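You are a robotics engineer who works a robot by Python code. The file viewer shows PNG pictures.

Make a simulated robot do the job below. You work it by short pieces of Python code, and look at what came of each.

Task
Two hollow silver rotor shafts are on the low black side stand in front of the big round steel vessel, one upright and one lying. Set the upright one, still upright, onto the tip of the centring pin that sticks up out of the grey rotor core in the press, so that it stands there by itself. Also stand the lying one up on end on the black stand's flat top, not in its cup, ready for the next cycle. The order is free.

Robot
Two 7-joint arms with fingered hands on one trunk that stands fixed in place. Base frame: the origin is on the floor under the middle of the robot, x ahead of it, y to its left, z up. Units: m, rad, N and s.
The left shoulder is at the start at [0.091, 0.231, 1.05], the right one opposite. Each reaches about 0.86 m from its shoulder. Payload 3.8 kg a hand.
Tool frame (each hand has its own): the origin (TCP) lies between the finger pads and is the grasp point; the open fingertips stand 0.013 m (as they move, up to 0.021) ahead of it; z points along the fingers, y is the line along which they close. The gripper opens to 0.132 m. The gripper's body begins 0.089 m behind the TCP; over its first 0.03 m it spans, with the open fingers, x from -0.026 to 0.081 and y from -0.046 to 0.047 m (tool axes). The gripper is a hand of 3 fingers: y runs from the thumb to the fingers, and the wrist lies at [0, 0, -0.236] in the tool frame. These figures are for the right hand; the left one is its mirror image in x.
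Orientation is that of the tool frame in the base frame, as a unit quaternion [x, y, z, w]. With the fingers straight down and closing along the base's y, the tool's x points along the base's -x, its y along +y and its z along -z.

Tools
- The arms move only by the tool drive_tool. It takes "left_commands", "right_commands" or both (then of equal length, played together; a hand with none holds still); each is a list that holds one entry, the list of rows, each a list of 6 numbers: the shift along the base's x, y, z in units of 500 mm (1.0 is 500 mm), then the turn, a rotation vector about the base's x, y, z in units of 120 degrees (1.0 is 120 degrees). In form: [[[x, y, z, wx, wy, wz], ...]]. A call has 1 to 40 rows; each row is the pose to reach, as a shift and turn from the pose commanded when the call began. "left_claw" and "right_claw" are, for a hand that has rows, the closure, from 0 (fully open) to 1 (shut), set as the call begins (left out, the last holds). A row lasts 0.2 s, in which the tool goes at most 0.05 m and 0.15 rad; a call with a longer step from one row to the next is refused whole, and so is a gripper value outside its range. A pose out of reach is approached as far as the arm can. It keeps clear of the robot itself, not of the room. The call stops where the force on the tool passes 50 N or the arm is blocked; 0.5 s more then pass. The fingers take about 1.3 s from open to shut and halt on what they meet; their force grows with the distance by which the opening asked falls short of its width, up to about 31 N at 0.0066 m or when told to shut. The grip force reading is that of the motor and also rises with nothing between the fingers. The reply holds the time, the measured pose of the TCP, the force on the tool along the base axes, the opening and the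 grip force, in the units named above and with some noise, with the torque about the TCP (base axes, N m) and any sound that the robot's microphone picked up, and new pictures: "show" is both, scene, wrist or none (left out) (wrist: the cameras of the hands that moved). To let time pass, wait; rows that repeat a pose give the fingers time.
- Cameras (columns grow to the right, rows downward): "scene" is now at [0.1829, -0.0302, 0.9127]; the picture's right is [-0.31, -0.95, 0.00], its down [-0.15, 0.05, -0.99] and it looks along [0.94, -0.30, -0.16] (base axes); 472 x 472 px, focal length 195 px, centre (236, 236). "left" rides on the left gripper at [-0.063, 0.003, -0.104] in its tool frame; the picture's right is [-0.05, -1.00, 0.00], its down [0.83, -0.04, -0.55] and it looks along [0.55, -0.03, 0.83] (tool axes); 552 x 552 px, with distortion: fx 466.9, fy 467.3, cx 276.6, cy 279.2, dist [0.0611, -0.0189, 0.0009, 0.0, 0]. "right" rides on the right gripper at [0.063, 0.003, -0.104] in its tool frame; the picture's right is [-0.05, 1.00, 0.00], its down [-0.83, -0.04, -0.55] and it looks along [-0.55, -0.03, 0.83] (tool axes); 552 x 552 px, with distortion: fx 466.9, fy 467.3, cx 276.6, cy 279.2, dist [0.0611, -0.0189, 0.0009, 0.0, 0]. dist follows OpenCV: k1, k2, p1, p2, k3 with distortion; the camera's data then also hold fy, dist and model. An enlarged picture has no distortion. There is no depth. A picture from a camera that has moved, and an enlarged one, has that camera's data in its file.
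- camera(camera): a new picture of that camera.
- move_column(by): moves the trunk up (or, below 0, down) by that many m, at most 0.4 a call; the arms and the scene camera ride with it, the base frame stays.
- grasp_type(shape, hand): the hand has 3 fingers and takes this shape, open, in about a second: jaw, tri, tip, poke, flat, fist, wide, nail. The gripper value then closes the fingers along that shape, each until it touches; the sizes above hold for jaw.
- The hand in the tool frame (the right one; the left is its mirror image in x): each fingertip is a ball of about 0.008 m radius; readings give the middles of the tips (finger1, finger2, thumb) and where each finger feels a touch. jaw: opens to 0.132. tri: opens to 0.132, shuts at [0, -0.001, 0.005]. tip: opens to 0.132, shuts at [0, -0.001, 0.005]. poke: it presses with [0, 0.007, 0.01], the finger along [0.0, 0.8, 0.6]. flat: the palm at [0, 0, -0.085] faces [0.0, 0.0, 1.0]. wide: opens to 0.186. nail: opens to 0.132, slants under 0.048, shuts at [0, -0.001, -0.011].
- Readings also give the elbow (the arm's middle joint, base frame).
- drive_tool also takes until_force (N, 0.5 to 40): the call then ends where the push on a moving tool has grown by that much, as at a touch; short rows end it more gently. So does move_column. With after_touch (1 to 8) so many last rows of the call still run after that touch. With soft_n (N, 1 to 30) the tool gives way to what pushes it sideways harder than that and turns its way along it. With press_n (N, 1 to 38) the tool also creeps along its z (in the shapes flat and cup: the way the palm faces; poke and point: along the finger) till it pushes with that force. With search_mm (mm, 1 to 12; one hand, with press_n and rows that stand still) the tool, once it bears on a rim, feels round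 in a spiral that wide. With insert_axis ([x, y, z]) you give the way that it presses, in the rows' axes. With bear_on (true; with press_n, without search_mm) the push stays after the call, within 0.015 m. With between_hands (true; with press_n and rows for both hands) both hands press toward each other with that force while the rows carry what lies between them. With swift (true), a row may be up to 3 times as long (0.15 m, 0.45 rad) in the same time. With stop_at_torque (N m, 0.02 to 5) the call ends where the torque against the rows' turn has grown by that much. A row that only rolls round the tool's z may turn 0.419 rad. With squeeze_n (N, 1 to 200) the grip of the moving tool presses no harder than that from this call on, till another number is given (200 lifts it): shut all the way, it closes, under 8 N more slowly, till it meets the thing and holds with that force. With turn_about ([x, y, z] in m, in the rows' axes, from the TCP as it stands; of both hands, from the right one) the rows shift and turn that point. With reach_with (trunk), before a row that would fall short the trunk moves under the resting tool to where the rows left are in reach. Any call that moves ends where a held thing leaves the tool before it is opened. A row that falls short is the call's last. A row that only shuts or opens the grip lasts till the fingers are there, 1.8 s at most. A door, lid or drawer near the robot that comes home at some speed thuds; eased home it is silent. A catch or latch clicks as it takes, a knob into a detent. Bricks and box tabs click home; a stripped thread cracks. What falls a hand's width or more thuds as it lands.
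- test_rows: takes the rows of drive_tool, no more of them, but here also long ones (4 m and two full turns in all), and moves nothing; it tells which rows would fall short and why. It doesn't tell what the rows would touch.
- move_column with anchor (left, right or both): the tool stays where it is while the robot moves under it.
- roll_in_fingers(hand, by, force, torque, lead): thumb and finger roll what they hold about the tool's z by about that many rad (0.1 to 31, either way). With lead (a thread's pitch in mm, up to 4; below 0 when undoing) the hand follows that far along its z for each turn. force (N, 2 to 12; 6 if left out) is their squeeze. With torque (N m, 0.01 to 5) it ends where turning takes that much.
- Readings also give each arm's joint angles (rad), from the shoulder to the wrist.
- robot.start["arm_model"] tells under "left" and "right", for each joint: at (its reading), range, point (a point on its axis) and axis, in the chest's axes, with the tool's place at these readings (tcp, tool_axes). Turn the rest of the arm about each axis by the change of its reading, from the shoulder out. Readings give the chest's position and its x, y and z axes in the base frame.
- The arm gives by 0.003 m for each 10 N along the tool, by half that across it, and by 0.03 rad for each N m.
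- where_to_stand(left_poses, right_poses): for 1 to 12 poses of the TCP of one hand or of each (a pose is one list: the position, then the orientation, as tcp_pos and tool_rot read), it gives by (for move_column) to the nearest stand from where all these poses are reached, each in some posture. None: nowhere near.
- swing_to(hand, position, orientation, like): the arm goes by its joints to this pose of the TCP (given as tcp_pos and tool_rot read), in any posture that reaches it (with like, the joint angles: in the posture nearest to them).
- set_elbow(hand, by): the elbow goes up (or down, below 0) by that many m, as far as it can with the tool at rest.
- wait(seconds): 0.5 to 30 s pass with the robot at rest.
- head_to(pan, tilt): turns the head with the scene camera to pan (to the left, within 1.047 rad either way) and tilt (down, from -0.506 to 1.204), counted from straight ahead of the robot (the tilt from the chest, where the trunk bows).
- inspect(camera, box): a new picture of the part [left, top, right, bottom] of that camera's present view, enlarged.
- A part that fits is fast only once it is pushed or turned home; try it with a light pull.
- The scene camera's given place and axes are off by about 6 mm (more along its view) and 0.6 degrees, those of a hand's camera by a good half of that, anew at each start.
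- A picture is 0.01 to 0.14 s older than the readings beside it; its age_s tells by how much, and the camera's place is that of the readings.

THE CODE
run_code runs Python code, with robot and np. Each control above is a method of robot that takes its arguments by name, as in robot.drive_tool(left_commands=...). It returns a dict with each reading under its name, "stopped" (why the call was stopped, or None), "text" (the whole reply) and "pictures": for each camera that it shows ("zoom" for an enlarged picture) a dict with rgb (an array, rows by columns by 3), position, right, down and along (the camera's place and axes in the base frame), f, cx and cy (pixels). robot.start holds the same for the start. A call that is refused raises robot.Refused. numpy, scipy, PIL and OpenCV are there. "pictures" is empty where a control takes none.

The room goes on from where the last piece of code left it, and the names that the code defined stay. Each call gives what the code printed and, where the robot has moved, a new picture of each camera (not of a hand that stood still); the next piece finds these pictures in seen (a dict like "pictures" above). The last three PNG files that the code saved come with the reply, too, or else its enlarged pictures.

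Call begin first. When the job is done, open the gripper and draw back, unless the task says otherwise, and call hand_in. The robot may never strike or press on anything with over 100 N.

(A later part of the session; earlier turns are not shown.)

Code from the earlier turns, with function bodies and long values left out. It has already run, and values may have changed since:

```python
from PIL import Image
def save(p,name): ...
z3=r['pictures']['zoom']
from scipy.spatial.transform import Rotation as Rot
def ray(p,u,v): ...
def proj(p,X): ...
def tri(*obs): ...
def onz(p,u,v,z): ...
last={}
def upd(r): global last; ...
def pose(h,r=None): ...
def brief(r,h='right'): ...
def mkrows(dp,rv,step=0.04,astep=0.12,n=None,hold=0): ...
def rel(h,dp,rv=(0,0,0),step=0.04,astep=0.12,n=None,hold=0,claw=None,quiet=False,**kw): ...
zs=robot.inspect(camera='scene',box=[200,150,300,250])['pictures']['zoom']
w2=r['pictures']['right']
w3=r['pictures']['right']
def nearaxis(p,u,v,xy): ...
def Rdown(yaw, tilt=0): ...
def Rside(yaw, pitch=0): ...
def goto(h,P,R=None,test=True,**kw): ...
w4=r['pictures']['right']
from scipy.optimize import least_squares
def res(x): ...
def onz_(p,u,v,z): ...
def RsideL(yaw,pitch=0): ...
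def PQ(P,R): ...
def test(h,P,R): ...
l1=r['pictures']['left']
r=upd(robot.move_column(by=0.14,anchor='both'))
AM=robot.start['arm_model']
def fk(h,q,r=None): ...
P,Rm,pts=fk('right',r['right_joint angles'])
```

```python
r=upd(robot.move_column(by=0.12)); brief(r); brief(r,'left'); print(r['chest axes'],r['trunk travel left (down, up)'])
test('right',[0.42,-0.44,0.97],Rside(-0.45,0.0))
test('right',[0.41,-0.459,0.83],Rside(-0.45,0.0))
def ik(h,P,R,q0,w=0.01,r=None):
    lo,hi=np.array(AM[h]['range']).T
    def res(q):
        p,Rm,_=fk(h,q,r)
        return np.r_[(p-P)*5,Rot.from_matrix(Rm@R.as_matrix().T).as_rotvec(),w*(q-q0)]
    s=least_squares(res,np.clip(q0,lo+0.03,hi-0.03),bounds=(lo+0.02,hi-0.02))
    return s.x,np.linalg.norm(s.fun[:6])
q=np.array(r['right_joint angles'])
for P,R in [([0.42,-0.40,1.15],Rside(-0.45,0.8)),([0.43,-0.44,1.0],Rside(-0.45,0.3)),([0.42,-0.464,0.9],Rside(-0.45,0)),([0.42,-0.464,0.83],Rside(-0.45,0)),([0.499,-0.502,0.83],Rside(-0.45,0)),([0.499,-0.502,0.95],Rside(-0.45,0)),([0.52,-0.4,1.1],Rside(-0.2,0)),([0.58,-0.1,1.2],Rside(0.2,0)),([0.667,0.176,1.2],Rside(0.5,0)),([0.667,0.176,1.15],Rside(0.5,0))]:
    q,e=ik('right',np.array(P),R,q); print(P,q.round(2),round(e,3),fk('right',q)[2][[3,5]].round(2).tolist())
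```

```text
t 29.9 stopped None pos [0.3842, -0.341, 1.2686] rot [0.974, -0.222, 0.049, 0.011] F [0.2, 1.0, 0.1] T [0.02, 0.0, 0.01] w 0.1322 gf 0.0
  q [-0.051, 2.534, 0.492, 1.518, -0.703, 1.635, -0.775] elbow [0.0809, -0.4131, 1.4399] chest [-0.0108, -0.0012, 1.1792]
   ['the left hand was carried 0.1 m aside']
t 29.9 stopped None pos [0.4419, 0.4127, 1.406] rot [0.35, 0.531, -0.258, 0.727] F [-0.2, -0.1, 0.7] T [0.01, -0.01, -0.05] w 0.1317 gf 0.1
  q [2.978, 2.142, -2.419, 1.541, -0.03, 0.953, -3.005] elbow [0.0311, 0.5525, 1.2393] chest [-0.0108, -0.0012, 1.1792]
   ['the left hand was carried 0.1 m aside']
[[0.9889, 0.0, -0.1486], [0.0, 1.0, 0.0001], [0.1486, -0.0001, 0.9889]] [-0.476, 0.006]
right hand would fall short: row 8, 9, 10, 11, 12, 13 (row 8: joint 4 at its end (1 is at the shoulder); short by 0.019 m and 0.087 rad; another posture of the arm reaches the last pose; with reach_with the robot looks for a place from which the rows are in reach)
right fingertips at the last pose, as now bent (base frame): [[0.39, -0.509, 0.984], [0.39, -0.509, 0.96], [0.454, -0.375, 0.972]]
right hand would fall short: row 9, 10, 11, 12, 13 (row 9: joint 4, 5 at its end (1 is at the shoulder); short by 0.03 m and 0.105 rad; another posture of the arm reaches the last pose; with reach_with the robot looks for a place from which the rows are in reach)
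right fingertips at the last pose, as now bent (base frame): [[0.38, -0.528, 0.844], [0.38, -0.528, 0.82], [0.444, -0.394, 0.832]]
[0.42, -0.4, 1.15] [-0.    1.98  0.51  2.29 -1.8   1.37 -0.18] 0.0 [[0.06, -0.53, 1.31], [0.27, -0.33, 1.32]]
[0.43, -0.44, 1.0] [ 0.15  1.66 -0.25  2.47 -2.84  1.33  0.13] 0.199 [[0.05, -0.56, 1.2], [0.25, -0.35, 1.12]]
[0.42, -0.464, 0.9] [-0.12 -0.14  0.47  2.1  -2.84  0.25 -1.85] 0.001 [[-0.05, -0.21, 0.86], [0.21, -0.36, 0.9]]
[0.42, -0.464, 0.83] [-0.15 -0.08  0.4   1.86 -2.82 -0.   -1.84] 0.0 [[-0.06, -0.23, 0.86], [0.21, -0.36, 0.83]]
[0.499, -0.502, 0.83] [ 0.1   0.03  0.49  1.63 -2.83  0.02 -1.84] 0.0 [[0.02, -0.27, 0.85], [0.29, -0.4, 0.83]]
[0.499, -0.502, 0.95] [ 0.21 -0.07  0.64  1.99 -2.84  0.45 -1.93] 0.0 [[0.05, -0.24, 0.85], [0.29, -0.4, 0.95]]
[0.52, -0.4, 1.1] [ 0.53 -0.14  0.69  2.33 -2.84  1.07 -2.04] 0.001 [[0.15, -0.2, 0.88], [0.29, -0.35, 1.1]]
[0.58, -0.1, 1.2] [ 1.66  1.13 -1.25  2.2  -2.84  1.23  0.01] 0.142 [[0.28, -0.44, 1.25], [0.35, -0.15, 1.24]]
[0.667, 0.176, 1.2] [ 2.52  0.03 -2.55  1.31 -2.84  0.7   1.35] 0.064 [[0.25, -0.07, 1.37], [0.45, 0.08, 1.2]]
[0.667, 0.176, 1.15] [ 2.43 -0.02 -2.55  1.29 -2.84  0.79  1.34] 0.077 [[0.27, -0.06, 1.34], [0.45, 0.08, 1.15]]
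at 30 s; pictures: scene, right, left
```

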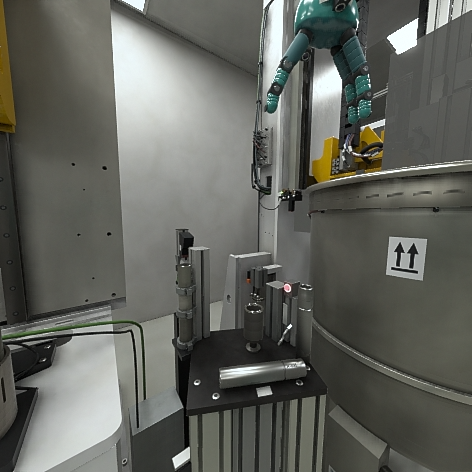

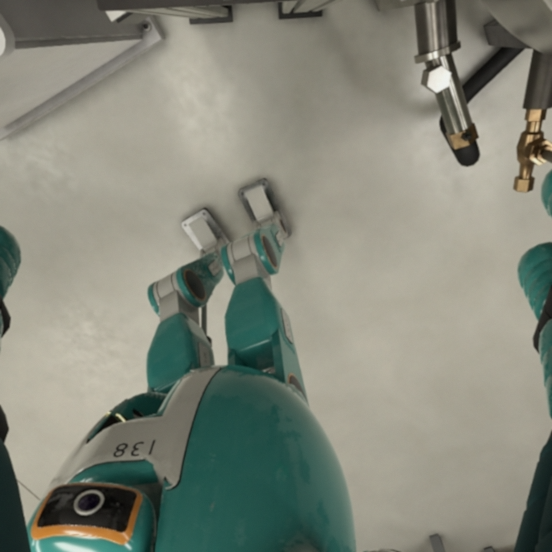

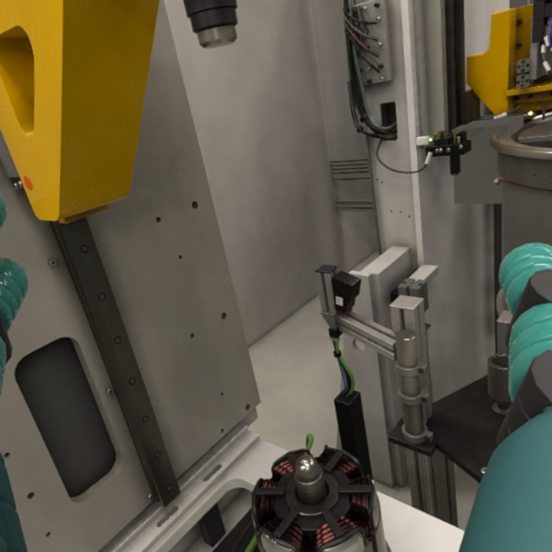

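```python
q=np.array([0.4,0.3,0.1,2.0,0.3,-0.6,1.3])
plan=[([0.44,-0.22,1.12],Rside(0,0)),([0.42,-0.40,1.0],Rside(-0.45,0.0)),([0.42,-0.464,0.9],Rside(-0.45,0)),([0.42,-0.464,0.83],Rside(-0.45,0)),([0.499,-0.502,0.83],Rside(-0.45,0)),([0.499,-0.502,0.95],Rside(-0.45,0)),([0.48,-0.4,1.1],Rside(-0.2,0)),([0.52,-0.1,1.2],Rside(0.2,0)),([0.667,0.176,1.2],Rside(0.5,0)),([0.667,0.176,1.15],Rside(0.5,0))]
qs=[]
for P,R in plan:
    q,e=ik('right',np.array(P),R,q); qs.append(q); print(P,q.round(2),round(e,3),fk('right',q)[2][[3,5]].round(2).tolist())
q0=np.array(last['right_joint angles'])
for s_ in np.linspace(0,1,9):
    P,Rm,pts=fk('right',q0+(qs[0]-q0)*s_); print(P.round(2),pts[[3,5]].round(2).tolist())
```

```text
[0.44, -0.22, 1.12] [ 0.11 -0.36 -0.    2.49 -0.03 -0.73  1.23] 0.239 [[0.02, -0.13, 0.87], [0.24, -0.2, 1.07]]
[0.42, -0.4, 1.0] [-0.03 -0.32  0.38  2.44  0.01 -0.57  1.34] 0.0 [[-0.02, -0.15, 0.87], [0.21, -0.3, 1.0]]
[0.42, -0.464, 0.9] [-0.13 -0.11  0.44  2.1   0.18 -0.24  1.43] 0.0 [[-0.05, -0.22, 0.86], [0.21, -0.36, 0.9]]
[0.42, -0.464, 0.83] [-0.15 -0.08  0.4   1.86  0.19  0.    1.44] 0.0 [[-0.06, -0.23, 0.86], [0.21, -0.36, 0.83]]
[0.499, -0.502, 0.83] [ 0.09  0.03  0.48  1.63  0.18 -0.02  1.44] 0.0 [[0.02, -0.27, 0.85], [0.29, -0.4, 0.83]]
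[0.499, -0.502, 0.95] [ 0.15  0.02  0.55  1.99  0.13 -0.43  1.47] 0.0 [[0.04, -0.26, 0.85], [0.29, -0.4, 0.95]]
[0.48, -0.4, 1.1] [ 0.25  0.15  0.47  2.44  0.24 -1.01  1.54] 0.0 [[0.07, -0.3, 0.86], [0.25, -0.35, 1.1]]
[0.52, -0.1, 1.2] [ 0.71 -0.16 -0.08  2.39 -0.15 -1.35  1.54] 0.0 [[0.19, -0.16, 0.92], [0.29, -0.15, 1.2]]
[0.667, 0.176, 1.2] [ 1.19 -0.33 -0.07  1.32 -0.17 -0.73  1.71] 0.0 [[0.26, -0.08, 1.03], [0.46, 0.06, 1.2]]
[0.667, 0.176, 1.15] [ 1.08 -0.34 -0.11  1.31 -0.19 -0.62  1.7 ] 0.0 [[0.24, -0.08, 1.0], [0.46, 0.06, 1.15]]
[ 0.39 -0.34  1.27] [[0.08, -0.42, 1.44], [0.36, -0.33, 1.5]]
[ 0.41 -0.35  1.21] [[0.07, -0.5, 1.36], [0.35, -0.44, 1.42]]
[ 0.44 -0.33  1.18] [[0.05, -0.55, 1.26], [0.34, -0.5, 1.31]]
[ 0.46 -0.32  1.17] [[0.03, -0.57, 1.14], [0.32, -0.51, 1.2]]
[ 0.47 -0.32  1.17] [[0.02, -0.53, 1.03], [0.31, -0.47, 1.1]]
[ 0.48 -0.32  1.15] [[0.02, -0.46, 0.94], [0.29, -0.41, 1.04]]
[ 0.49 -0.31  1.13] [[0.02, -0.36, 0.87], [0.28, -0.33, 1.02]]
[ 0.48 -0.27  1.1 ] [[0.02, -0.24, 0.85], [0.26, -0.25, 1.03]]
[ 0.47 -0.21  1.1 ] [[0.02, -0.13, 0.87], [0.24, -0.2, 1.07]]
at 30 s; pictures: none, as the robot has not moved
```

```python
r=goto('right',[0.42,-0.18,1.27],Rside(0.0,np.pi/2-0.15))
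q0=np.array(last['right_joint angles'])
Pt=np.array([0.52,-0.15,1.14]);Rt=Rside(0.2,0)
qt,e=ik('right',Pt,Rt,np.array([0.5,0.2,0,2.3,0.2,-1.0,1.3])); print(qt,e)
for s_ in np.linspace(0,1,9):
    P,Rm,pts=fk('right',q0+(qt-q0)*s_); print(P.round(2),pts[[3,5]].round(2).tolist(), [round(float(np.linalg.norm(x[:2]-[0.38,-1.045])),2) for x in (P,pts[3],pts[5])])
```

```text
NOT MOVED: right hand would fall short: row 4, 5 (row 4: joint 2 at its end (1 is at the shoulder); short by 0.009 m and 0.017 rad; another posture of the arm reaches the last pose; with reach_with the robot looks for a place from which the rows are in reach)
right fingertips at the last pose, as now bent (base frame): [[0.43, -0.254, 1.269], [0.406, -0.254, 1.265], [0.418, -0.105, 1.268]]
[ 0.4823 -0.0628 -0.0046  2.4166  0.039  -1.1599  1.5079] 7.620693126174744e-05
[ 0.39 -0.34  1.27] [[0.08, -0.42, 1.44], [0.36, -0.33, 1.5]] [0.7, 0.69, 0.71]
[ 0.43 -0.33  1.24] [[0.06, -0.5, 1.37], [0.35, -0.43, 1.44]] [0.71, 0.63, 0.62]
[ 0.46 -0.32  1.25] [[0.05, -0.55, 1.28], [0.34, -0.49, 1.36]] [0.73, 0.6, 0.56]
[ 0.49 -0.32  1.26] [[0.05, -0.57, 1.18], [0.33, -0.5, 1.27]] [0.73, 0.58, 0.55]
[ 0.51 -0.34  1.27] [[0.07, -0.55, 1.08], [0.33, -0.47, 1.19]] [0.72, 0.59, 0.58]
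[ 0.53 -0.35  1.25] [[0.09, -0.5, 0.99], [0.34, -0.41, 1.13]] [0.71, 0.62, 0.63]
[ 0.55 -0.33  1.2 ] [[0.11, -0.42, 0.92], [0.33, -0.34, 1.11]] [0.74, 0.68, 0.71]
[ 0.55 -0.26  1.16] [[0.13, -0.32, 0.88], [0.32, -0.26, 1.11]] [0.8, 0.77, 0.79]
[ 0.52 -0.15  1.14] [[0.14, -0.21, 0.88], [0.29, -0.2, 1.14]] [0.91, 0.87, 0.85]
at 30 s; pictures: scene
```

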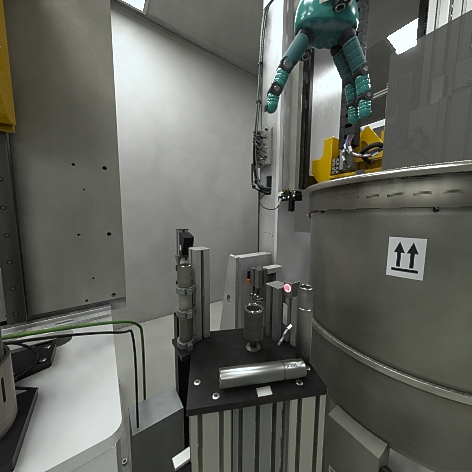

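```python
r=goto('right',[0.48,-0.15,1.2],Rside(0.2,0.9))
q0=np.array(last['right_joint angles'])
Pt=np.array([0.52,-0.12,1.14]);Rt=Rside(0.25,0)
qt,e=ik('right',Pt,Rt,np.array([0.5,0.2,0,2.3,0.2,-1.0,1.3])); print(qt,e)
for s_ in np.linspace(0,1,9):
    P,Rm,pts=fk('right',q0+(qt-q0)*s_); print(P.round(2),pts[[3,5]].round(2).tolist(), [round(float(np.linalg.norm(x[:2]-[0.38,-1.045])),2) for x in (P,pts[3],pts[5])])
```

```text
t 32.7 stopped None pos [0.4779, -0.1523, 1.2012] rot [0.939, 0.093, 0.328, -0.034] F [0.0, 0.6, -0.1] T [0.02, -0.02, -0.05] w 0.1322 gf 0.0
  q [-0.417, 2.548, 1.023, 1.95, -1.304, 0.941, -0.602] elbow [0.1425, -0.4103, 1.4163] chest [-0.0117, 0.0007, 1.1782]
   ["right joints allow a turn about the tool's z of: [3.491, -2.443]"]
[ 0.5022 -0.0843 -0.0496  2.3943  0.0326 -1.153   1.5055] 8.065080120389176e-05
[ 0.48 -0.15  1.2 ] [[0.14, -0.41, 1.42], [0.33, -0.18, 1.39]] [0.9, 0.68, 0.87]
[ 0.47 -0.19  1.25] [[0.09, -0.49, 1.37], [0.32, -0.3, 1.39]] [0.86, 0.63, 0.75]
[ 0.47 -0.24  1.3 ] [[0.05, -0.54, 1.29], [0.29, -0.39, 1.35]] [0.81, 0.6, 0.66]
[ 0.46 -0.3   1.34] [[0.03, -0.57, 1.18], [0.28, -0.44, 1.29]] [0.75, 0.6, 0.61]
[ 0.46 -0.38  1.33] [[0.03, -0.55, 1.08], [0.28, -0.45, 1.21]] [0.67, 0.61, 0.6]
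[ 0.48 -0.42  1.28] [[0.05, -0.5, 0.98], [0.29, -0.42, 1.15]] [0.63, 0.64, 0.63]
[ 0.51 -0.4   1.2 ] [[0.08, -0.42, 0.91], [0.3, -0.35, 1.11]] [0.66, 0.69, 0.7]
[ 0.54 -0.29  1.14] [[0.12, -0.31, 0.88], [0.3, -0.26, 1.11]] [0.77, 0.78, 0.78]
[ 0.52 -0.12  1.14] [[0.14, -0.2, 0.88], [0.29, -0.18, 1.14]] [0.94, 0.88, 0.87]
at 33 s; pictures: scene, right, left
```

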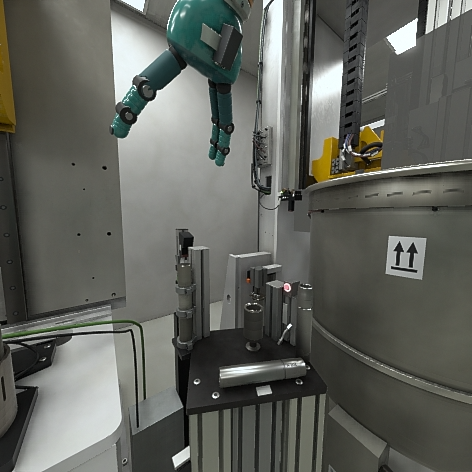

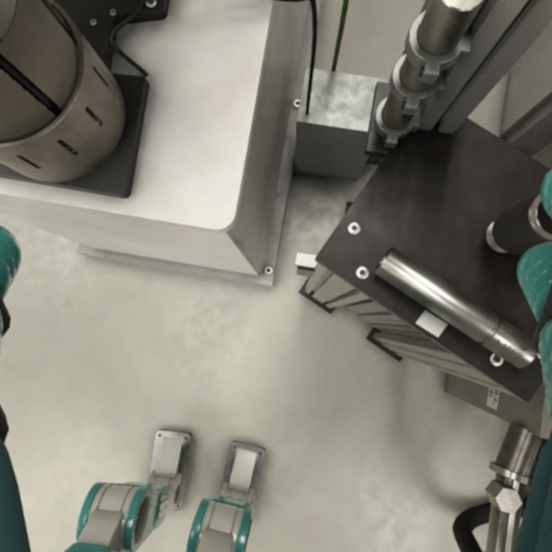

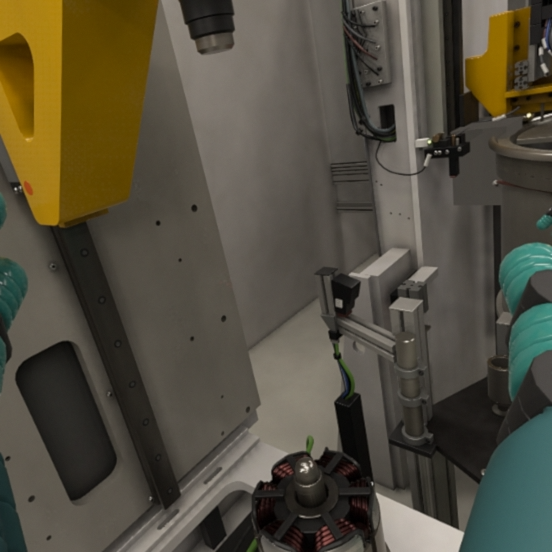

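```python
try:
    r=upd(robot.swing_to(hand='right',position=Pt.tolist(),orientation=Rt.as_quat().tolist(),like=qt.tolist())); brief(r)
except robot.Refused as e: print('refused',e)
```

```text
t 39.5 stopped None pos [0.5207, -0.1204, 1.1423] rot [0.701, 0.087, 0.702, -0.087] F [0.9, 0.3, 0.8] T [0.01, 0.04, 0.0] w 0.1323 gf 0.1
  q [2.323, 0.911, -2.456, 2.403, -0.176, -1.461, -2.149] elbow [0.2681, -0.3417, 1.3884] chest [-0.0134, 0.0004, 1.18]
at 39 s; pictures: scene, right
```

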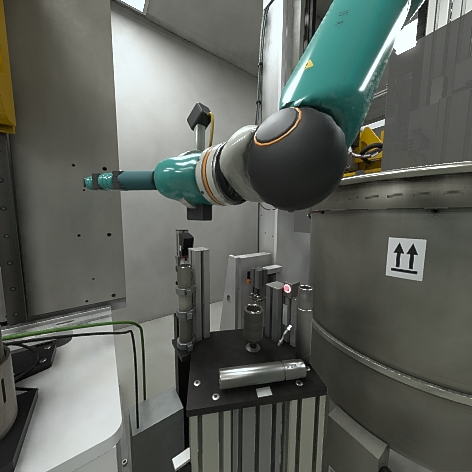

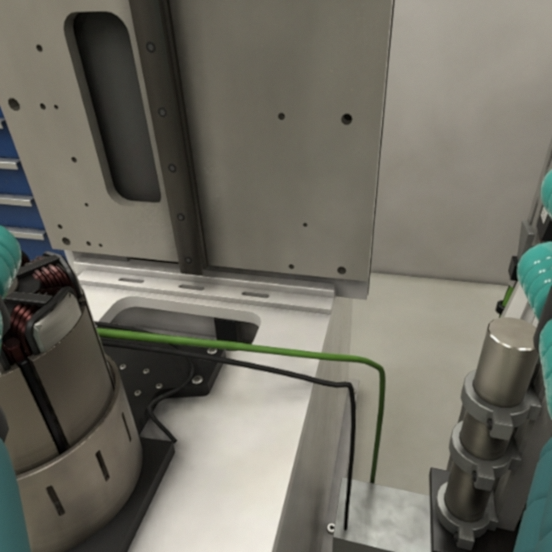

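```python
r=goto('right',[0.56,-0.06,1.18],Rside(0.25,0))
ax=Rside(0.25,0).as_matrix()[:,2]
print(robot.test_rows(right_commands=[mkrows([0,0,0],ax*2.8,astep=0.14)])['text'])
print(robot.test_rows(right_commands=[mkrows([0,0,0],-ax*0.5,astep=0.14)])['text'])
```

```text
t 40.9 stopped None pos [0.5589, -0.0617, 1.1772] rot [0.701, 0.09, 0.702, -0.09] F [1.1, 0.4, 0.6] T [-0.01, 0.02, -0.01] w 0.1323 gf 0.1
  q [2.265, 0.89, -2.171, 2.234, 0.005, -1.323, -2.337] elbow [0.2843, -0.3345, 1.3775] chest [-0.0129, 0.0007, 1.1795]
   ["right joints allow a turn about the tool's z of: [6.283, -1.047]"]
every row is in reach
right fingertips at the last pose, as now bent (base frame): [[0.548, 0.005, 1.142], [0.546, 0.013, 1.164], [0.58, -0.127, 1.203]]
every row is in reach
right fingertips at the last pose, as now bent (base frame): [[0.579, -0.116, 1.224], [0.582, -0.127, 1.203], [0.547, 0.005, 1.142]]
at 41 s; pictures: scene, right
```

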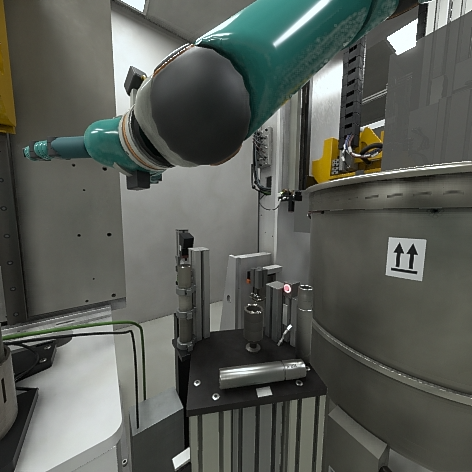

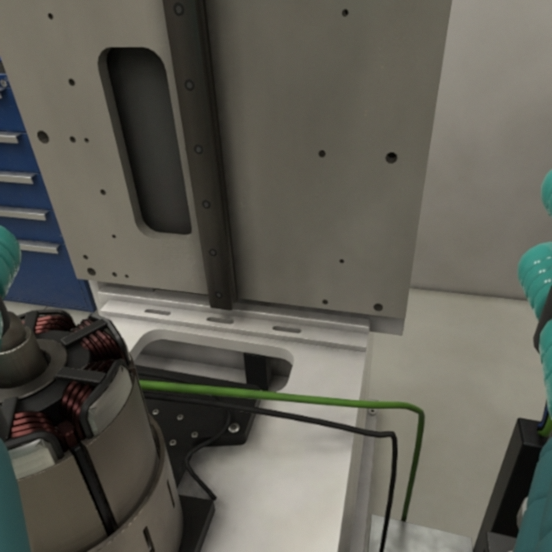

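```python
r=rel('right',[0,0,0],ax*3.0,astep=0.2)
r=upd(robot.set_elbow(hand='right',by=-0.25)); brief(r)
r=upd(robot.set_elbow(hand='right',by=-0.2)); brief(r)
```

```text
t 44.4 stopped None pos [0.5585, -0.0599, 1.177] rot [-0.135, 0.693, 0.038, 0.707] F [-0.5, 0.1, -0.8] T [0.02, -0.01, 0.03] w 0.1323 gf 0.0
  q [1.412, 0.955, -1.161, 2.243, -0.052, -1.332, -0.162] elbow [0.3014, -0.4136, 1.1708] chest [-0.0118, 0.0002, 1.1796]
   ["right joints allow a turn about the tool's z of: [3.84, -4.014]"]
t 46.5 stopped None pos [0.5587, -0.0599, 1.1771] rot [-0.137, 0.694, 0.038, 0.706] F [-0.5, -0.1, -0.7] T [-0.01, -0.01, 0.03] w 0.1323 gf 0.1
  q [0.757, 0.133, -0.281, 2.211, -0.143, -1.21, -1.353] elbow [0.2249, -0.2443, 0.927] chest [-0.012, -0.0001, 1.1799]
t 47.4 stopped None pos [0.5587, -0.0597, 1.1771] rot [-0.137, 0.694, 0.038, 0.706] F [1.0, -0.5, 0.3] T [-0.01, -0.05, -0.04] w 0.1323 gf 0.0
  q [0.731, 0.017, -0.216, 2.211, -0.148, -1.192, -1.489] elbow [0.2124, -0.2103, 0.9182] chest [-0.0114, -0.0, 1.1795]
   ['right hand out of reach, approached as far as the arm can: row 1']
at 47 s; pictures: scene, right
```

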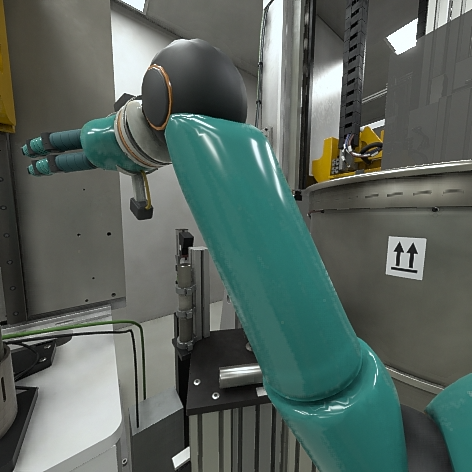

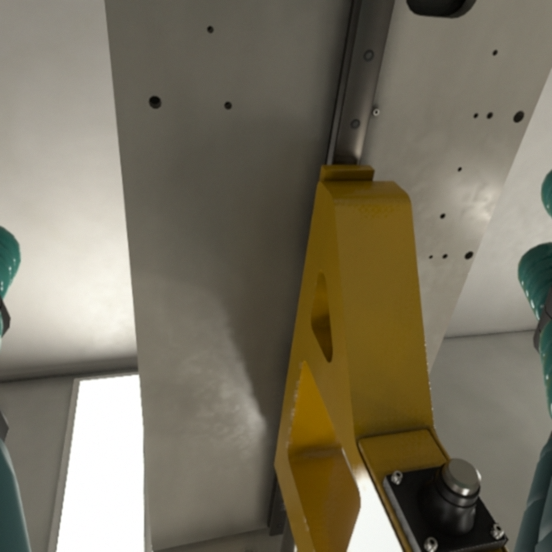

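```python
r=rel('right',[0,0,0],ax*1.6,astep=0.2)
r=goto('right',[0.56,-0.02,1.17],Rside(0.6,0),astep=0.14)
r=goto('right',[0.58,0.128,1.13],Rside(0.5,0),hold=2,show='wrist')
pv=[r['pictures']['right']]
robot.head_to(pan=0.3,tilt=0.2)
```

```text
t 49.4 stopped None pos [0.5588, -0.0584, 1.1769] rot [0.402, 0.584, 0.531, 0.464] F [-0.1, -0.2, -0.3] T [-0.02, 0.01, 0.02] w 0.1323 gf 0.0
  q [0.705, -0.162, -0.115, 2.206, -0.143, -1.168, -0.101] elbow [0.1935, -0.159, 0.9158] chest [-0.0118, 0.0002, 1.1797]
   ["right joints allow a turn about the tool's z of: [0.175, -5.585]"]
t 52.5 stopped None pos [0.5607, -0.0216, 1.1704] rot [0.676, 0.208, 0.675, -0.212] F [0.0, 0.5, -0.4] T [0.03, -0.03, -0.01] w 0.1323 gf 0.1
  q [0.733, -0.164, 0.063, 2.121, 0.389, -1.175, 1.279] elbow [0.2006, -0.1619, 0.9209] chest [-0.0121, -0.0001, 1.18]
   ["right joints allow a turn about the tool's z of: [0.175, -6.283]"]
t 53.8 stopped None pos [0.5798, 0.1292, 1.1304] rot [0.685, 0.174, 0.686, -0.173] F [-0.4, -0.8, -0.2] T [0.01, 0.03, 0.01] w 0.1323 gf 0.0
  q [0.794, -0.202, -0.379, 1.775, -0.204, -0.845, 1.815] elbow [0.2036, -0.1342, 0.9359] chest [-0.0121, -0.0001, 1.1799]
   ["right joints allow a turn about the tool's z of: [0.175, -6.283]"]
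at 55 s; pictures: scene, right
```

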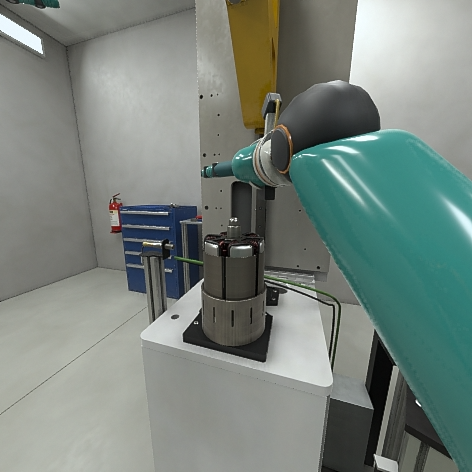

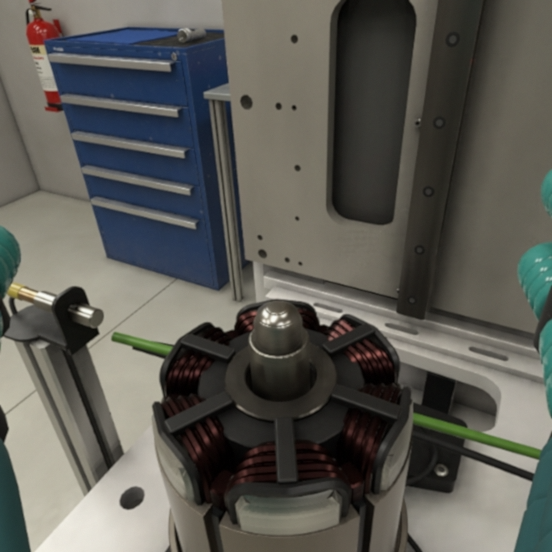

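```python
def zoomat(cam,p,X,half=55):
    u,v=proj(p,X)[0]; W=p['rgb'].shape[1]
    u=min(max(u,half),W-half); v=min(max(v,half),W-half)
    return robot.inspect(camera=cam,box=[int(u-half),int(v-half),int(u+half),int(v+half)])['pictures']['zoom']
pin3=np.array([0.670,0.179,1.012])
pz=[zoomat('right',pv[0],pin3,70)]
for P,R in [([0.64,0.163,1.10],Rside(0.5,0)),([0.60,0.17,1.10],Rside(0.1,0)),([0.63,0.125,1.10],Rside(0.95,0))]:
    r=goto('right',P,R,hold=3,show='wrist'); pv.append(r['pictures']['right']); pz.append(zoomat('right',pv[-1],pin3,85))
def tile(ps,name,cols=2):
    ims=[np.asarray(p['rgb'] if isinstance(p,dict) else p).astype(np.uint8) for p in ps]
    H=max(i.shape[0] for i in ims);W=max(i.shape[1] for i in ims)
    rows=(len(ims)+cols-1)//cols
    out=np.zeros((rows*H,cols*W,3),np.uint8)
    for k,i in enumerate(ims): out[k//cols*H:k//cols*H+i.shape[0],k%cols*W:k%cols*W+i.shape[1]]=i
    Image.fromarray(out).save(name)
tile(pz,'pins.png')
```

```text
t 56.4 stopped None pos [0.6397, 0.1625, 1.0993] rot [0.686, 0.174, 0.685, -0.173] F [-0.9, -0.3, 0.3] T [-0.01, 0.01, -0.02] w 0.1323 gf 0.0
  q [0.922, -0.229, -0.312, 1.431, -0.244, -0.618, 1.885] elbow [0.2273, -0.1204, 0.9624] chest [-0.0116, 0.0002, 1.1797]
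   ["right joints allow a turn about the tool's z of: [0.175, -6.283]"]
t 58.6 stopped None pos [0.6011, 0.1695, 1.101] rot [0.707, 0.036, 0.705, -0.036] F [0.6, -1.2, 0.5] T [0.0, 0.01, 0.02] w 0.1323 gf 0.0
  q [1.061, -0.22, -0.682, 1.354, -0.812, -1.14, 2.62] elbow [0.2491, -0.1049, 0.9892] chest [-0.0118, 0.0001, 1.1797]
   ["right joints allow a turn about the tool's z of: [0.349, -6.283]"]
t 60.9 stopped None pos [0.6294, 0.1237, 1.0992] rot [0.628, 0.323, 0.629, -0.325] F [-1.1, -0.2, -0.3] T [0.01, -0.01, 0.0] w 0.1323 gf 0.1
  q [1.244, 0.532, -0.965, 1.457, 0.438, -0.159, 2.304] elbow [0.3196, -0.3115, 1.0695] chest [-0.0115, -0.0, 1.1795]
   ["right joints allow a turn about the tool's z of: [2.269, -6.283]"]
at 61 s; pictures: scene, right, pins.png
```

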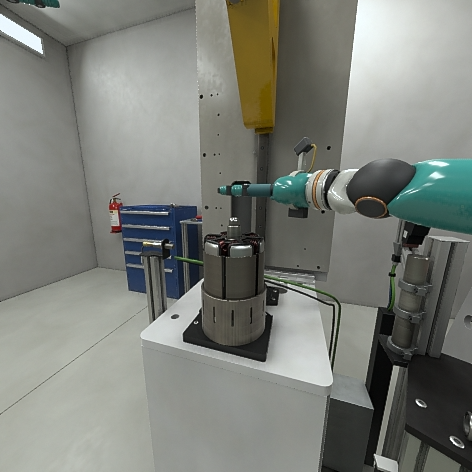

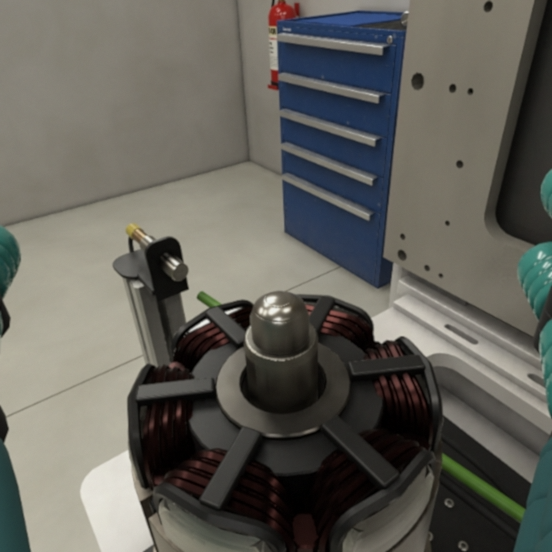

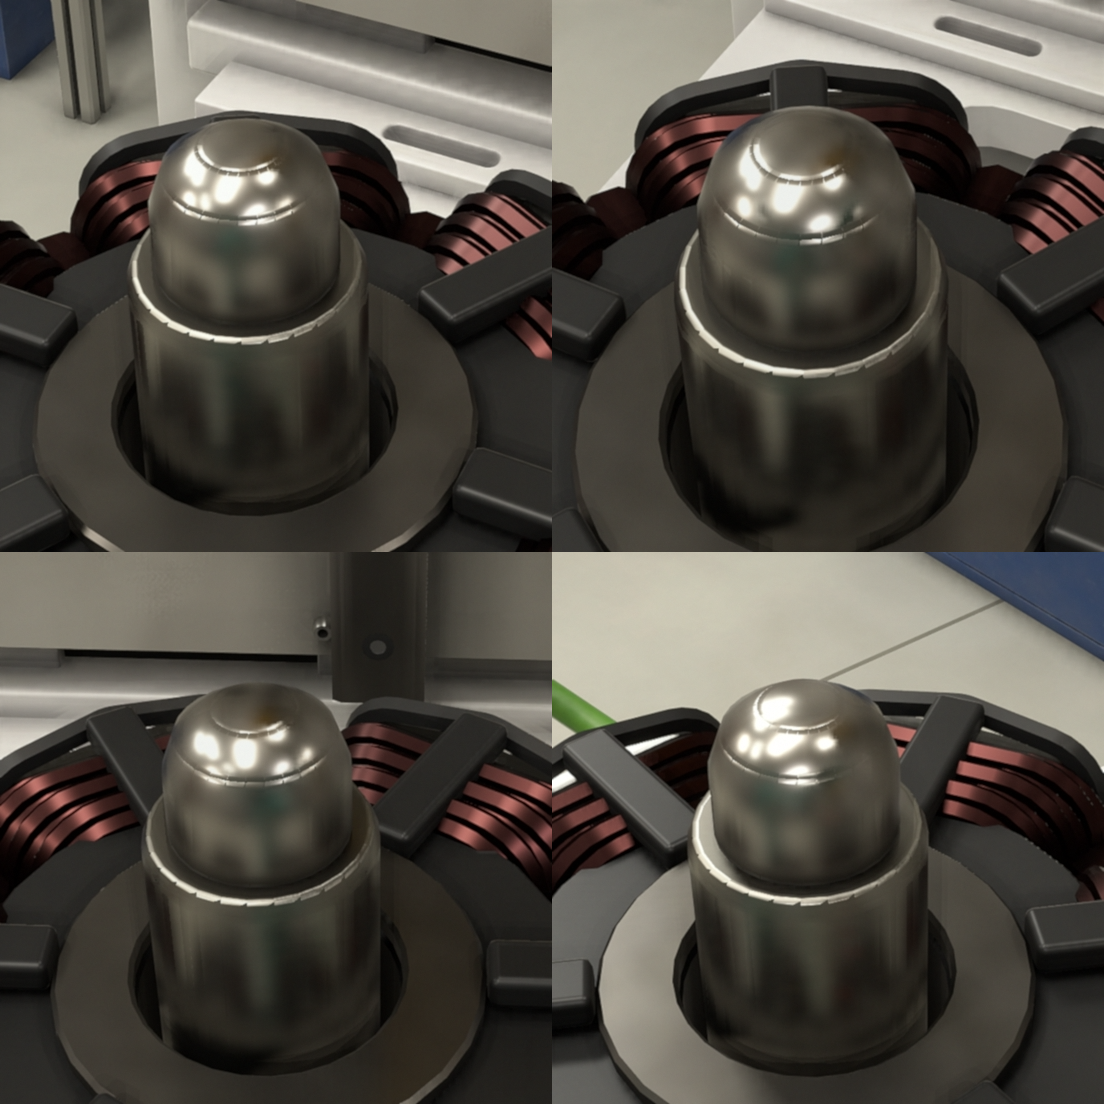

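```python
rim=[[(131,272),(145,308),(185,333),(240,342),(300,333),(345,303),(366,265),(358,240),(137,245)],
[(128,280),(140,318),(190,360),(260,376),(330,361),(378,320),(394,272),(385,240)],
[(144,290),(160,322),(200,344),(260,352),(320,341),(360,316),(378,280)],
[(140,285),(155,320),(195,343),(255,351),(315,338),(357,310),(374,272)]]
def fitcirc(obs,x0,fix={}):
    def res(x):
        out=[]
        for p,uvs in obs:
            for u,v in uvs: out.append(np.linalg.norm(onz_(p,u,v,x[2])[:2]-x[:2])-x[3])
        return np.r_[out,[100*(x[k]-v) for k,v in fix.items()]]
    s=least_squares(res,x0); return s.x,np.abs(s.fun).max()
c,e=fitcirc(list(zip(pz,rim)),[0.67,0.179,1.016,0.017]); print(c,e)
for p,u in zip(pz,rim): print(fitcirc([(p,u)],c,{2:c[2]}), p['position'],p['f'])
print('top',tri((pz[0],240,143),(pz[1],247,146),(pz[2],255,159),(pz[3],245,156)))
for p,(a,b) in zip(pz,[((149,215),(339,215)),((146,215),(364,215)),((162,215),(352,215)),((156,215),(348,215))]):
    print(nearaxis(p,*a,c[:2]),nearaxis(p,*b,c[:2]))
```

```text
[0.6682 0.1814 1.0149 0.0174] 0.0017290529361002165
(array([0.6682, 0.1827, 1.0149, 0.0172]), np.float64(0.0003127103672710338)) [0.4901 0.077  1.1936] 1844.6
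(array([0.6687, 0.1805, 1.0149, 0.0171]), np.float64(0.00029714010661603327)) [0.5506 0.1092 1.1639] 1519.6
(array([0.6689, 0.1814, 1.0149, 0.0178]), np.float64(0.00023424626471885146)) [0.4967 0.1557 1.164 ] 1519.6
(array([0.667 , 0.1803, 1.0149, 0.0174]), np.float64(0.0002446552784560532)) [0.5717 0.0367 1.161 ] 1519.6
top (array([0.6673, 0.1811, 1.0367]), [0.0013, 0.0007, 0.0002, 0.0014])
(array([0.6598, 0.1935, 1.0263]), 0.0147) (array([0.6738, 0.1702, 1.0239]), -0.0125)
(array([0.6604, 0.1917, 1.0273]), 0.0129) (array([0.6744, 0.1683, 1.0247]), -0.0145)
(array([0.6651, 0.1946, 1.028 ]), 0.0136) (array([0.6691, 0.1676, 1.0255]), -0.0139)
(array([0.6558, 0.1883, 1.0259]), 0.0142) (array([0.6788, 0.173 , 1.0236]), -0.0135)
at 61 s; pictures: none, as the robot has not moved
```

```python
PIN=np.array([0.668,0.181,1.015])
r=goto('right',[0.55,0.0,1.13],Rside(0.4,0))
r=upd(robot.set_elbow(hand='right',by=-0.12)); brief(r)
r=goto('right',[0.48,-0.32,1.05],Rside(-0.15,0))
robot.head_to(pan=-0.6,tilt=0.35)
test('right',[0.41,-0.459,0.93],Rside(-0.45,0))
```

```text
t 63.1 stopped None pos [0.5512, 0.001, 1.1301] rot [0.695, 0.142, 0.691, -0.141] F [-0.3, -0.5, -0.6] T [0.01, 0.03, 0.0] w 0.1323 gf 0.0
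  q [0.843, 0.442, -0.618, 2.152, -0.143, -1.073, 2.384] elbow [0.2504, -0.3265, 0.9632] chest [-0.0119, 0.0001, 1.1798]
   ["right joints allow a turn about the tool's z of: [1.396, -6.283]"]
t 64.5 stopped None pos [0.5513, 0.0008, 1.13] rot [0.694, 0.142, 0.691, -0.142] F [-0.1, -0.3, 0.8] T [0.02, 0.02, 0.0] w 0.1323 gf 0.1
  q [0.63, -0.024, -0.3, 2.142, -0.07, -1.014, 1.74] elbow [0.1815, -0.2051, 0.9005] chest [-0.0114, -0.0001, 1.1794]
   ['right hand out of reach, approached as far as the arm can: row 1']
t 66.8 stopped None pos [0.4785, -0.3185, 1.0515] rot [0.705, -0.053, 0.705, 0.054] F [-0.3, 0.3, 0.0] T [-0.01, -0.02, -0.02] w 0.1323 gf 0.1
  q [0.082, 0.164, 0.113, 2.435, -0.099, -0.826, 1.806] elbow [0.0172, -0.2969, 0.8553] chest [-0.0121, 0.0001, 1.1799]
   ["right joints allow a turn about the tool's z of: [0.698, -6.283]"]
every row is in reach
right fingertips at the last pose, as now bent (base frame): [[0.382, -0.528, 0.941], [0.382, -0.529, 0.917], [0.446, -0.394, 0.929]]
at 68 s; pictures: scene, right
```

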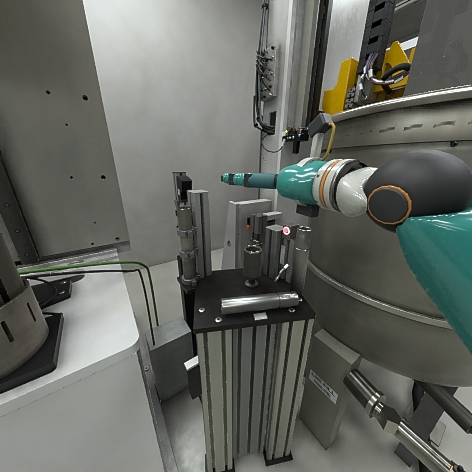

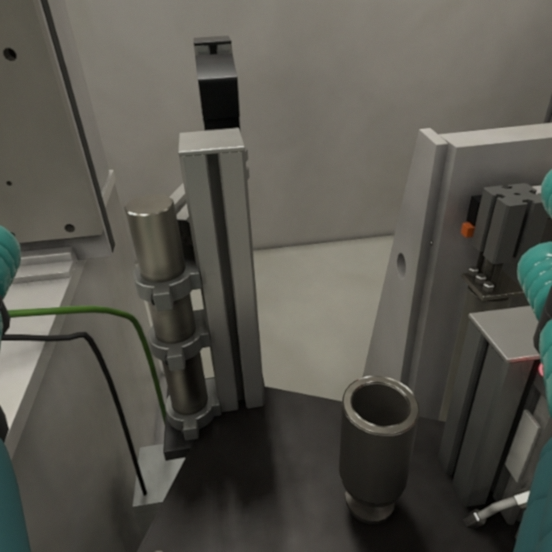

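```python
r=goto('right',[0.41,-0.44,0.96],Rside(-0.55,0),hold=3,show='wrist'); u1=r['pictures']['right']
uz1=zoomat('right',u1,[0.499,-0.502,0.905],70)
r=goto('right',[0.409,-0.459,0.90],Rside(-0.45,0),hold=3,show='wrist'); u2=r['pictures']['right']
uz2=zoomat('right',u2,[0.499,-0.502,0.905],70)
tile([u1,uz1,u2,uz2],'up.png')
```

```text
t 71.2 stopped None pos [0.4129, -0.4394, 0.9597] rot [0.68, -0.193, 0.68, 0.193] F [0.6, -0.2, -1.0] T [0.0, 0.0, -0.01] w 0.1323 gf 0.1
  q [-0.14, -0.061, 0.269, 2.302, -0.506, -0.503, 2.051] elbow [-0.0599, -0.2285, 0.8589] chest [-0.0113, 0.0001, 1.1794]
   ["right joints allow a turn about the tool's z of: [0.0, -6.283]"]
t 72.3 stopped None pos [0.408, -0.4616, 0.8978] rot [0.688, -0.159, 0.69, 0.159] F [0.4, -0.2, -0.4] T [0.0, -0.02, -0.03] w 0.1323 gf 0.1
  q [-0.22, 0.017, 0.319, 2.114, -0.403, -0.237, 2.108] elbow [-0.087, -0.2552, 0.8655] chest [-0.0115, -0.0, 1.1794]
   ["right joints allow a turn about the tool's z of: [0.873, -6.283]"]
at 72 s; pictures: scene, right, up.png
```

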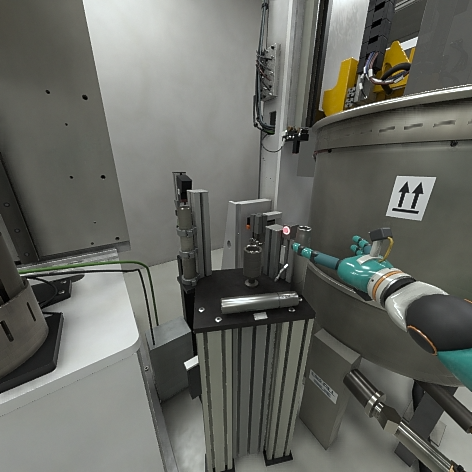

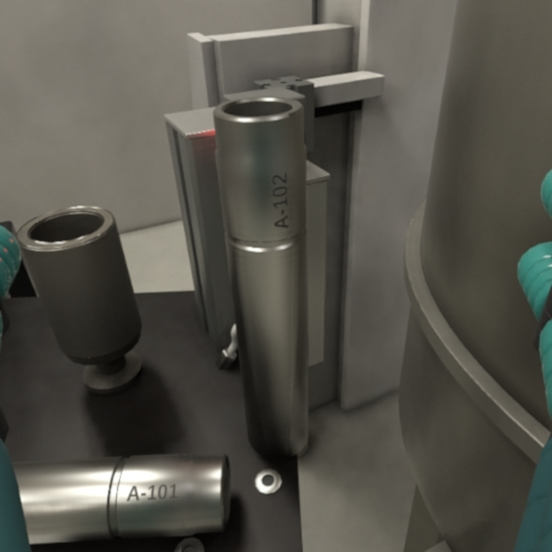

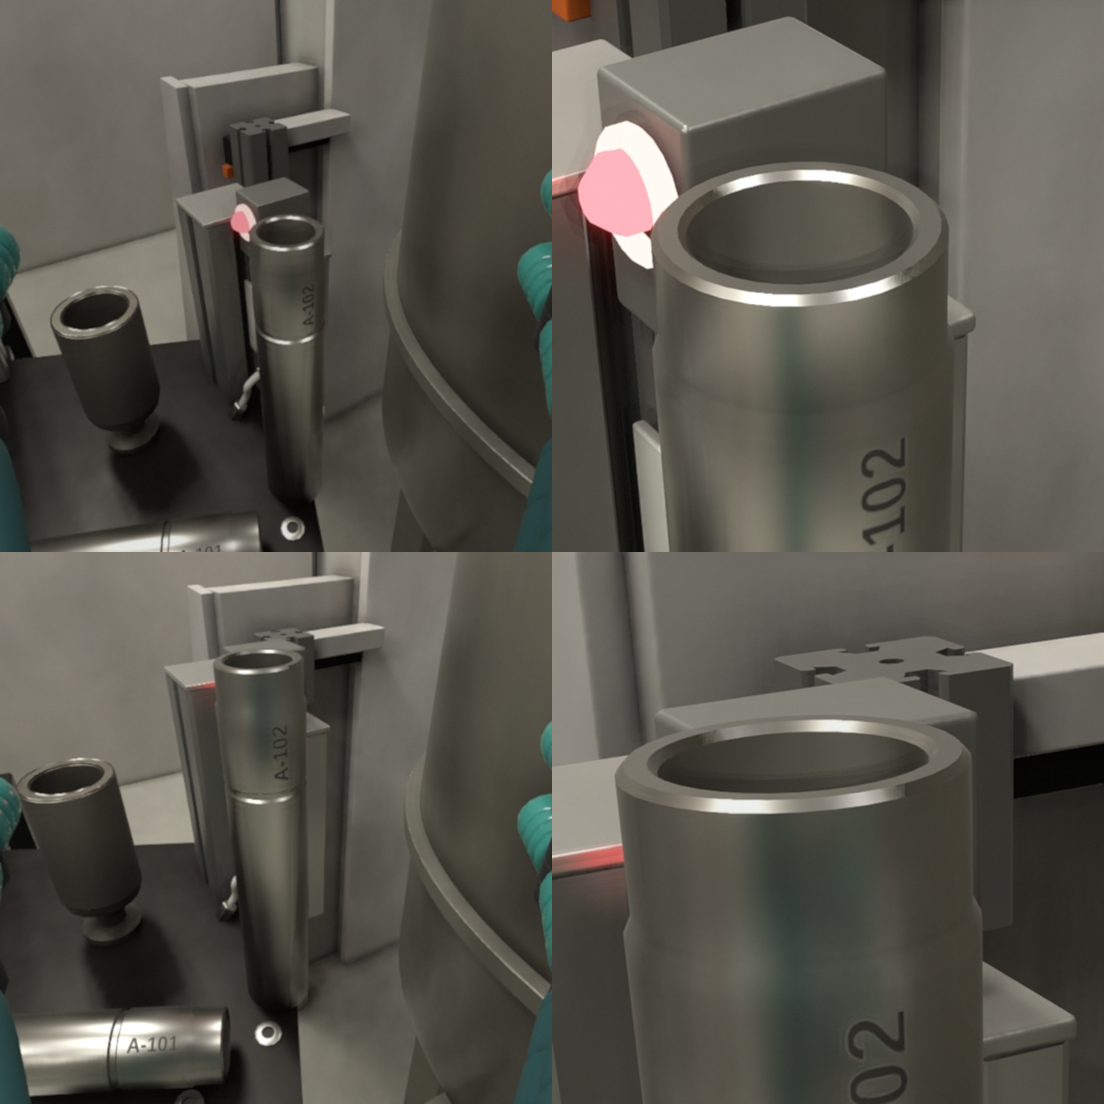

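```python
ci,e=fitcirc([(uz1,[(133,232),(160,198),(250,180),(330,195),(361,228),(330,268),(250,285),(170,270)]),(uz2,[(104,215),(240,180),(377,203),(240,239)])],[0.499,-0.502,0.905,0.014]);print(ci,e)
co,e=fitcirc([(uz1,[(102,245),(150,292),(250,307),(350,285),(396,240)]),(uz2,[(64,228),(130,255),(240,262),(350,244),(418,205)])],[0.499,-0.502,0.905,0.018]);print(co,e)
for uv in [(228,246),(306,246),(250,440),(309,440)]: print(nearaxis(u2,*uv,ci[:2]))
print('bottom front',onz(u2,280,458,0.70),onz(u1,295,503,0.70))
print('bolt',tri((u1,292,527),(u2,268,481),(w4,255,158),(z3,168,117)))
```

```text
[ 0.5013 -0.499   0.9119  0.0143] 0.0016198540285444017
[ 0.5011 -0.4993  0.9115  0.019 ] 0.0006927374193287407
(array([ 0.5071, -0.4803,  0.8478]), 0.0196)
(array([ 0.4921, -0.5161,  0.8446]), -0.0195)
(array([ 0.5074, -0.479 ,  0.6992]), 0.0209)
(array([ 0.4924, -0.5156,  0.694 ]), -0.0188)
bottom front [ 0.4853 -0.4905  0.7   ] [ 0.4887 -0.4881  0.7   ]
bolt (array([ 0.4624, -0.473 ,  0.7229]), [0.0032, 0.002, 0.0021, 0.0026])
at 72 s; pictures: none, as the robot has not moved
```

```python
UP=np.array([0.501,-0.499,0.825]); d=np.array([np.cos(-0.45),np.sin(-0.45),0])
r=goto('right',UP-0.09*d,Rside(-0.45,0),claw=0.3,hold=3)
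r=goto('right',UP-0.045*d,Rside(-0.45,0),step=0.015,hold=3,show='both'); print(r['right_fingertips'])
g1=r['pictures']['right']
print(proj(g1,[UP,UP+[0,0,-0.125]]))
zz=zoomat('scene',r['pictures']['scene'],UP,55); save(zz,'zz.png')
```

```text
NOT MOVED: right hand would fall short: row 2 (row 2: the arm would meet the robot's body; short by 0.008 m and 0.0 rad; another posture of the arm reaches the last pose; with reach_with the robot looks for a place from which the rows are in reach)
right fingertips at the last pose, as now bent (base frame): [[0.391, -0.528, 0.839], [0.391, -0.528, 0.815], [0.454, -0.393, 0.826]]
t 74.4 stopped None pos [0.4598, -0.4785, 0.8276] rot [0.688, -0.158, 0.69, 0.159] F [0.1, -0.4, -0.5] T [-0.03, -0.01, -0.01] w 0.1323 gf 0.0
  q [-0.019, -0.031, 0.443, 1.749, -0.443, -0.01, 2.059] elbow [-0.0205, -0.2475, 0.854] chest [-0.0113, 0.0001, 1.1794]
   ["right joints allow a turn about the tool's z of: [2.793, -6.283]"]
[[0.0115, 0.0739, 0.0049], [-0.0122, 0.0743, 0.0053], [-0.0002, -0.0753, 0.0039]]
[[276.1468 197.4116]
 [289.2416 434.0661]]
at 74 s; pictures: scene, right, zz.png
```

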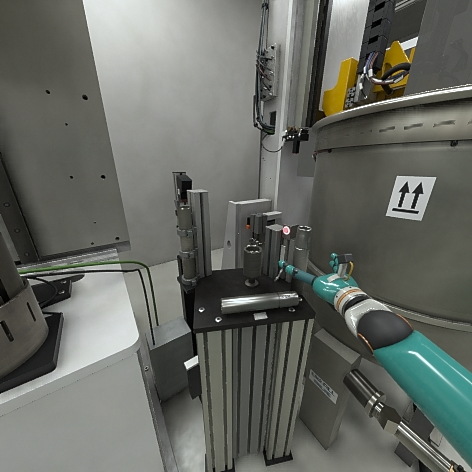

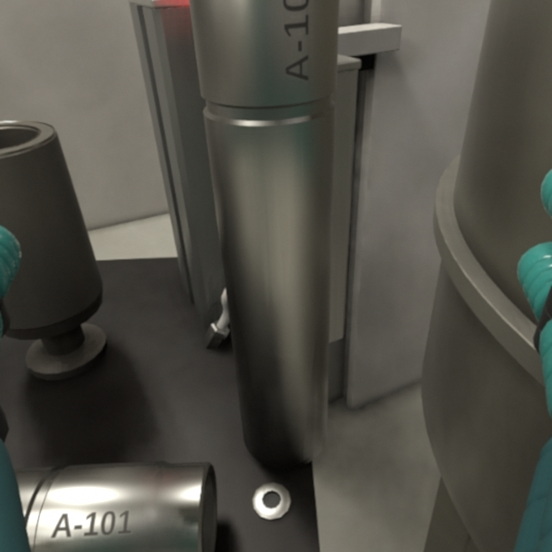

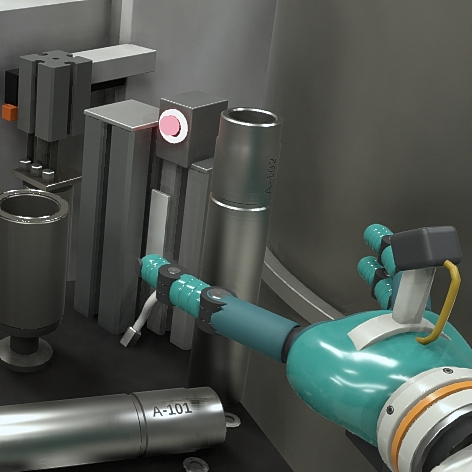

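```python
r=rel('right',[0,0,0],n=1,hold=5,claw=0.45,show='wrist'); print(r['right_fingertips'])
g2=r['pictures']['right']
p,q=pose('right'); print(proj(g2,p+q.apply(np.array(r['right_fingertips']))))
r=goto('right',UP+[0.0005,0.001,0],Rside(-0.45,0),step=0.01,hold=3,until_force=4,show='both')
g3=r['pictures']['right']
zz=zoomat('scene',r['pictures']['scene'],UP,45)
tile([g2,g3,zz],'g.png',3)
```

```text
t 77.0 stopped None pos [0.4596, -0.4786, 0.8277] rot [0.688, -0.159, 0.69, 0.159] F [0.0, 0.8, -0.1] T [0.01, -0.01, -0.01] w 0.0732 gf 0.0
  q [-0.019, -0.031, 0.443, 1.749, -0.443, -0.012, 2.061] elbow [-0.0205, -0.2475, 0.854] chest [-0.0114, 0.0001, 1.1794]
   ["right joints allow a turn about the tool's z of: [2.793, -6.283]"]
[[0.0119, 0.0447, 0.0048], [-0.0123, 0.0441, 0.0046], [0.0005, -0.0466, 0.005]]
[[450.4942 201.5417]
 [434.6635 282.287 ]
 [101.2111 255.8556]]
t 79.6 stopped None pos [0.502, -0.4977, 0.8249] rot [0.689, -0.155, 0.691, 0.155] F [0.6, -0.1, 0.6] T [0.02, 0.01, 0.0] w 0.0732 gf 0.0
  q [0.103, 0.037, 0.475, 1.606, -0.424, 0.0, 2.049] elbow [0.0211, -0.2654, 0.8509] chest [-0.0113, 0.0001, 1.1794]
   ["right joints allow a turn about the tool's z of: [2.967, -6.283]"]
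at 80 s; pictures: scene, right, g.png
```

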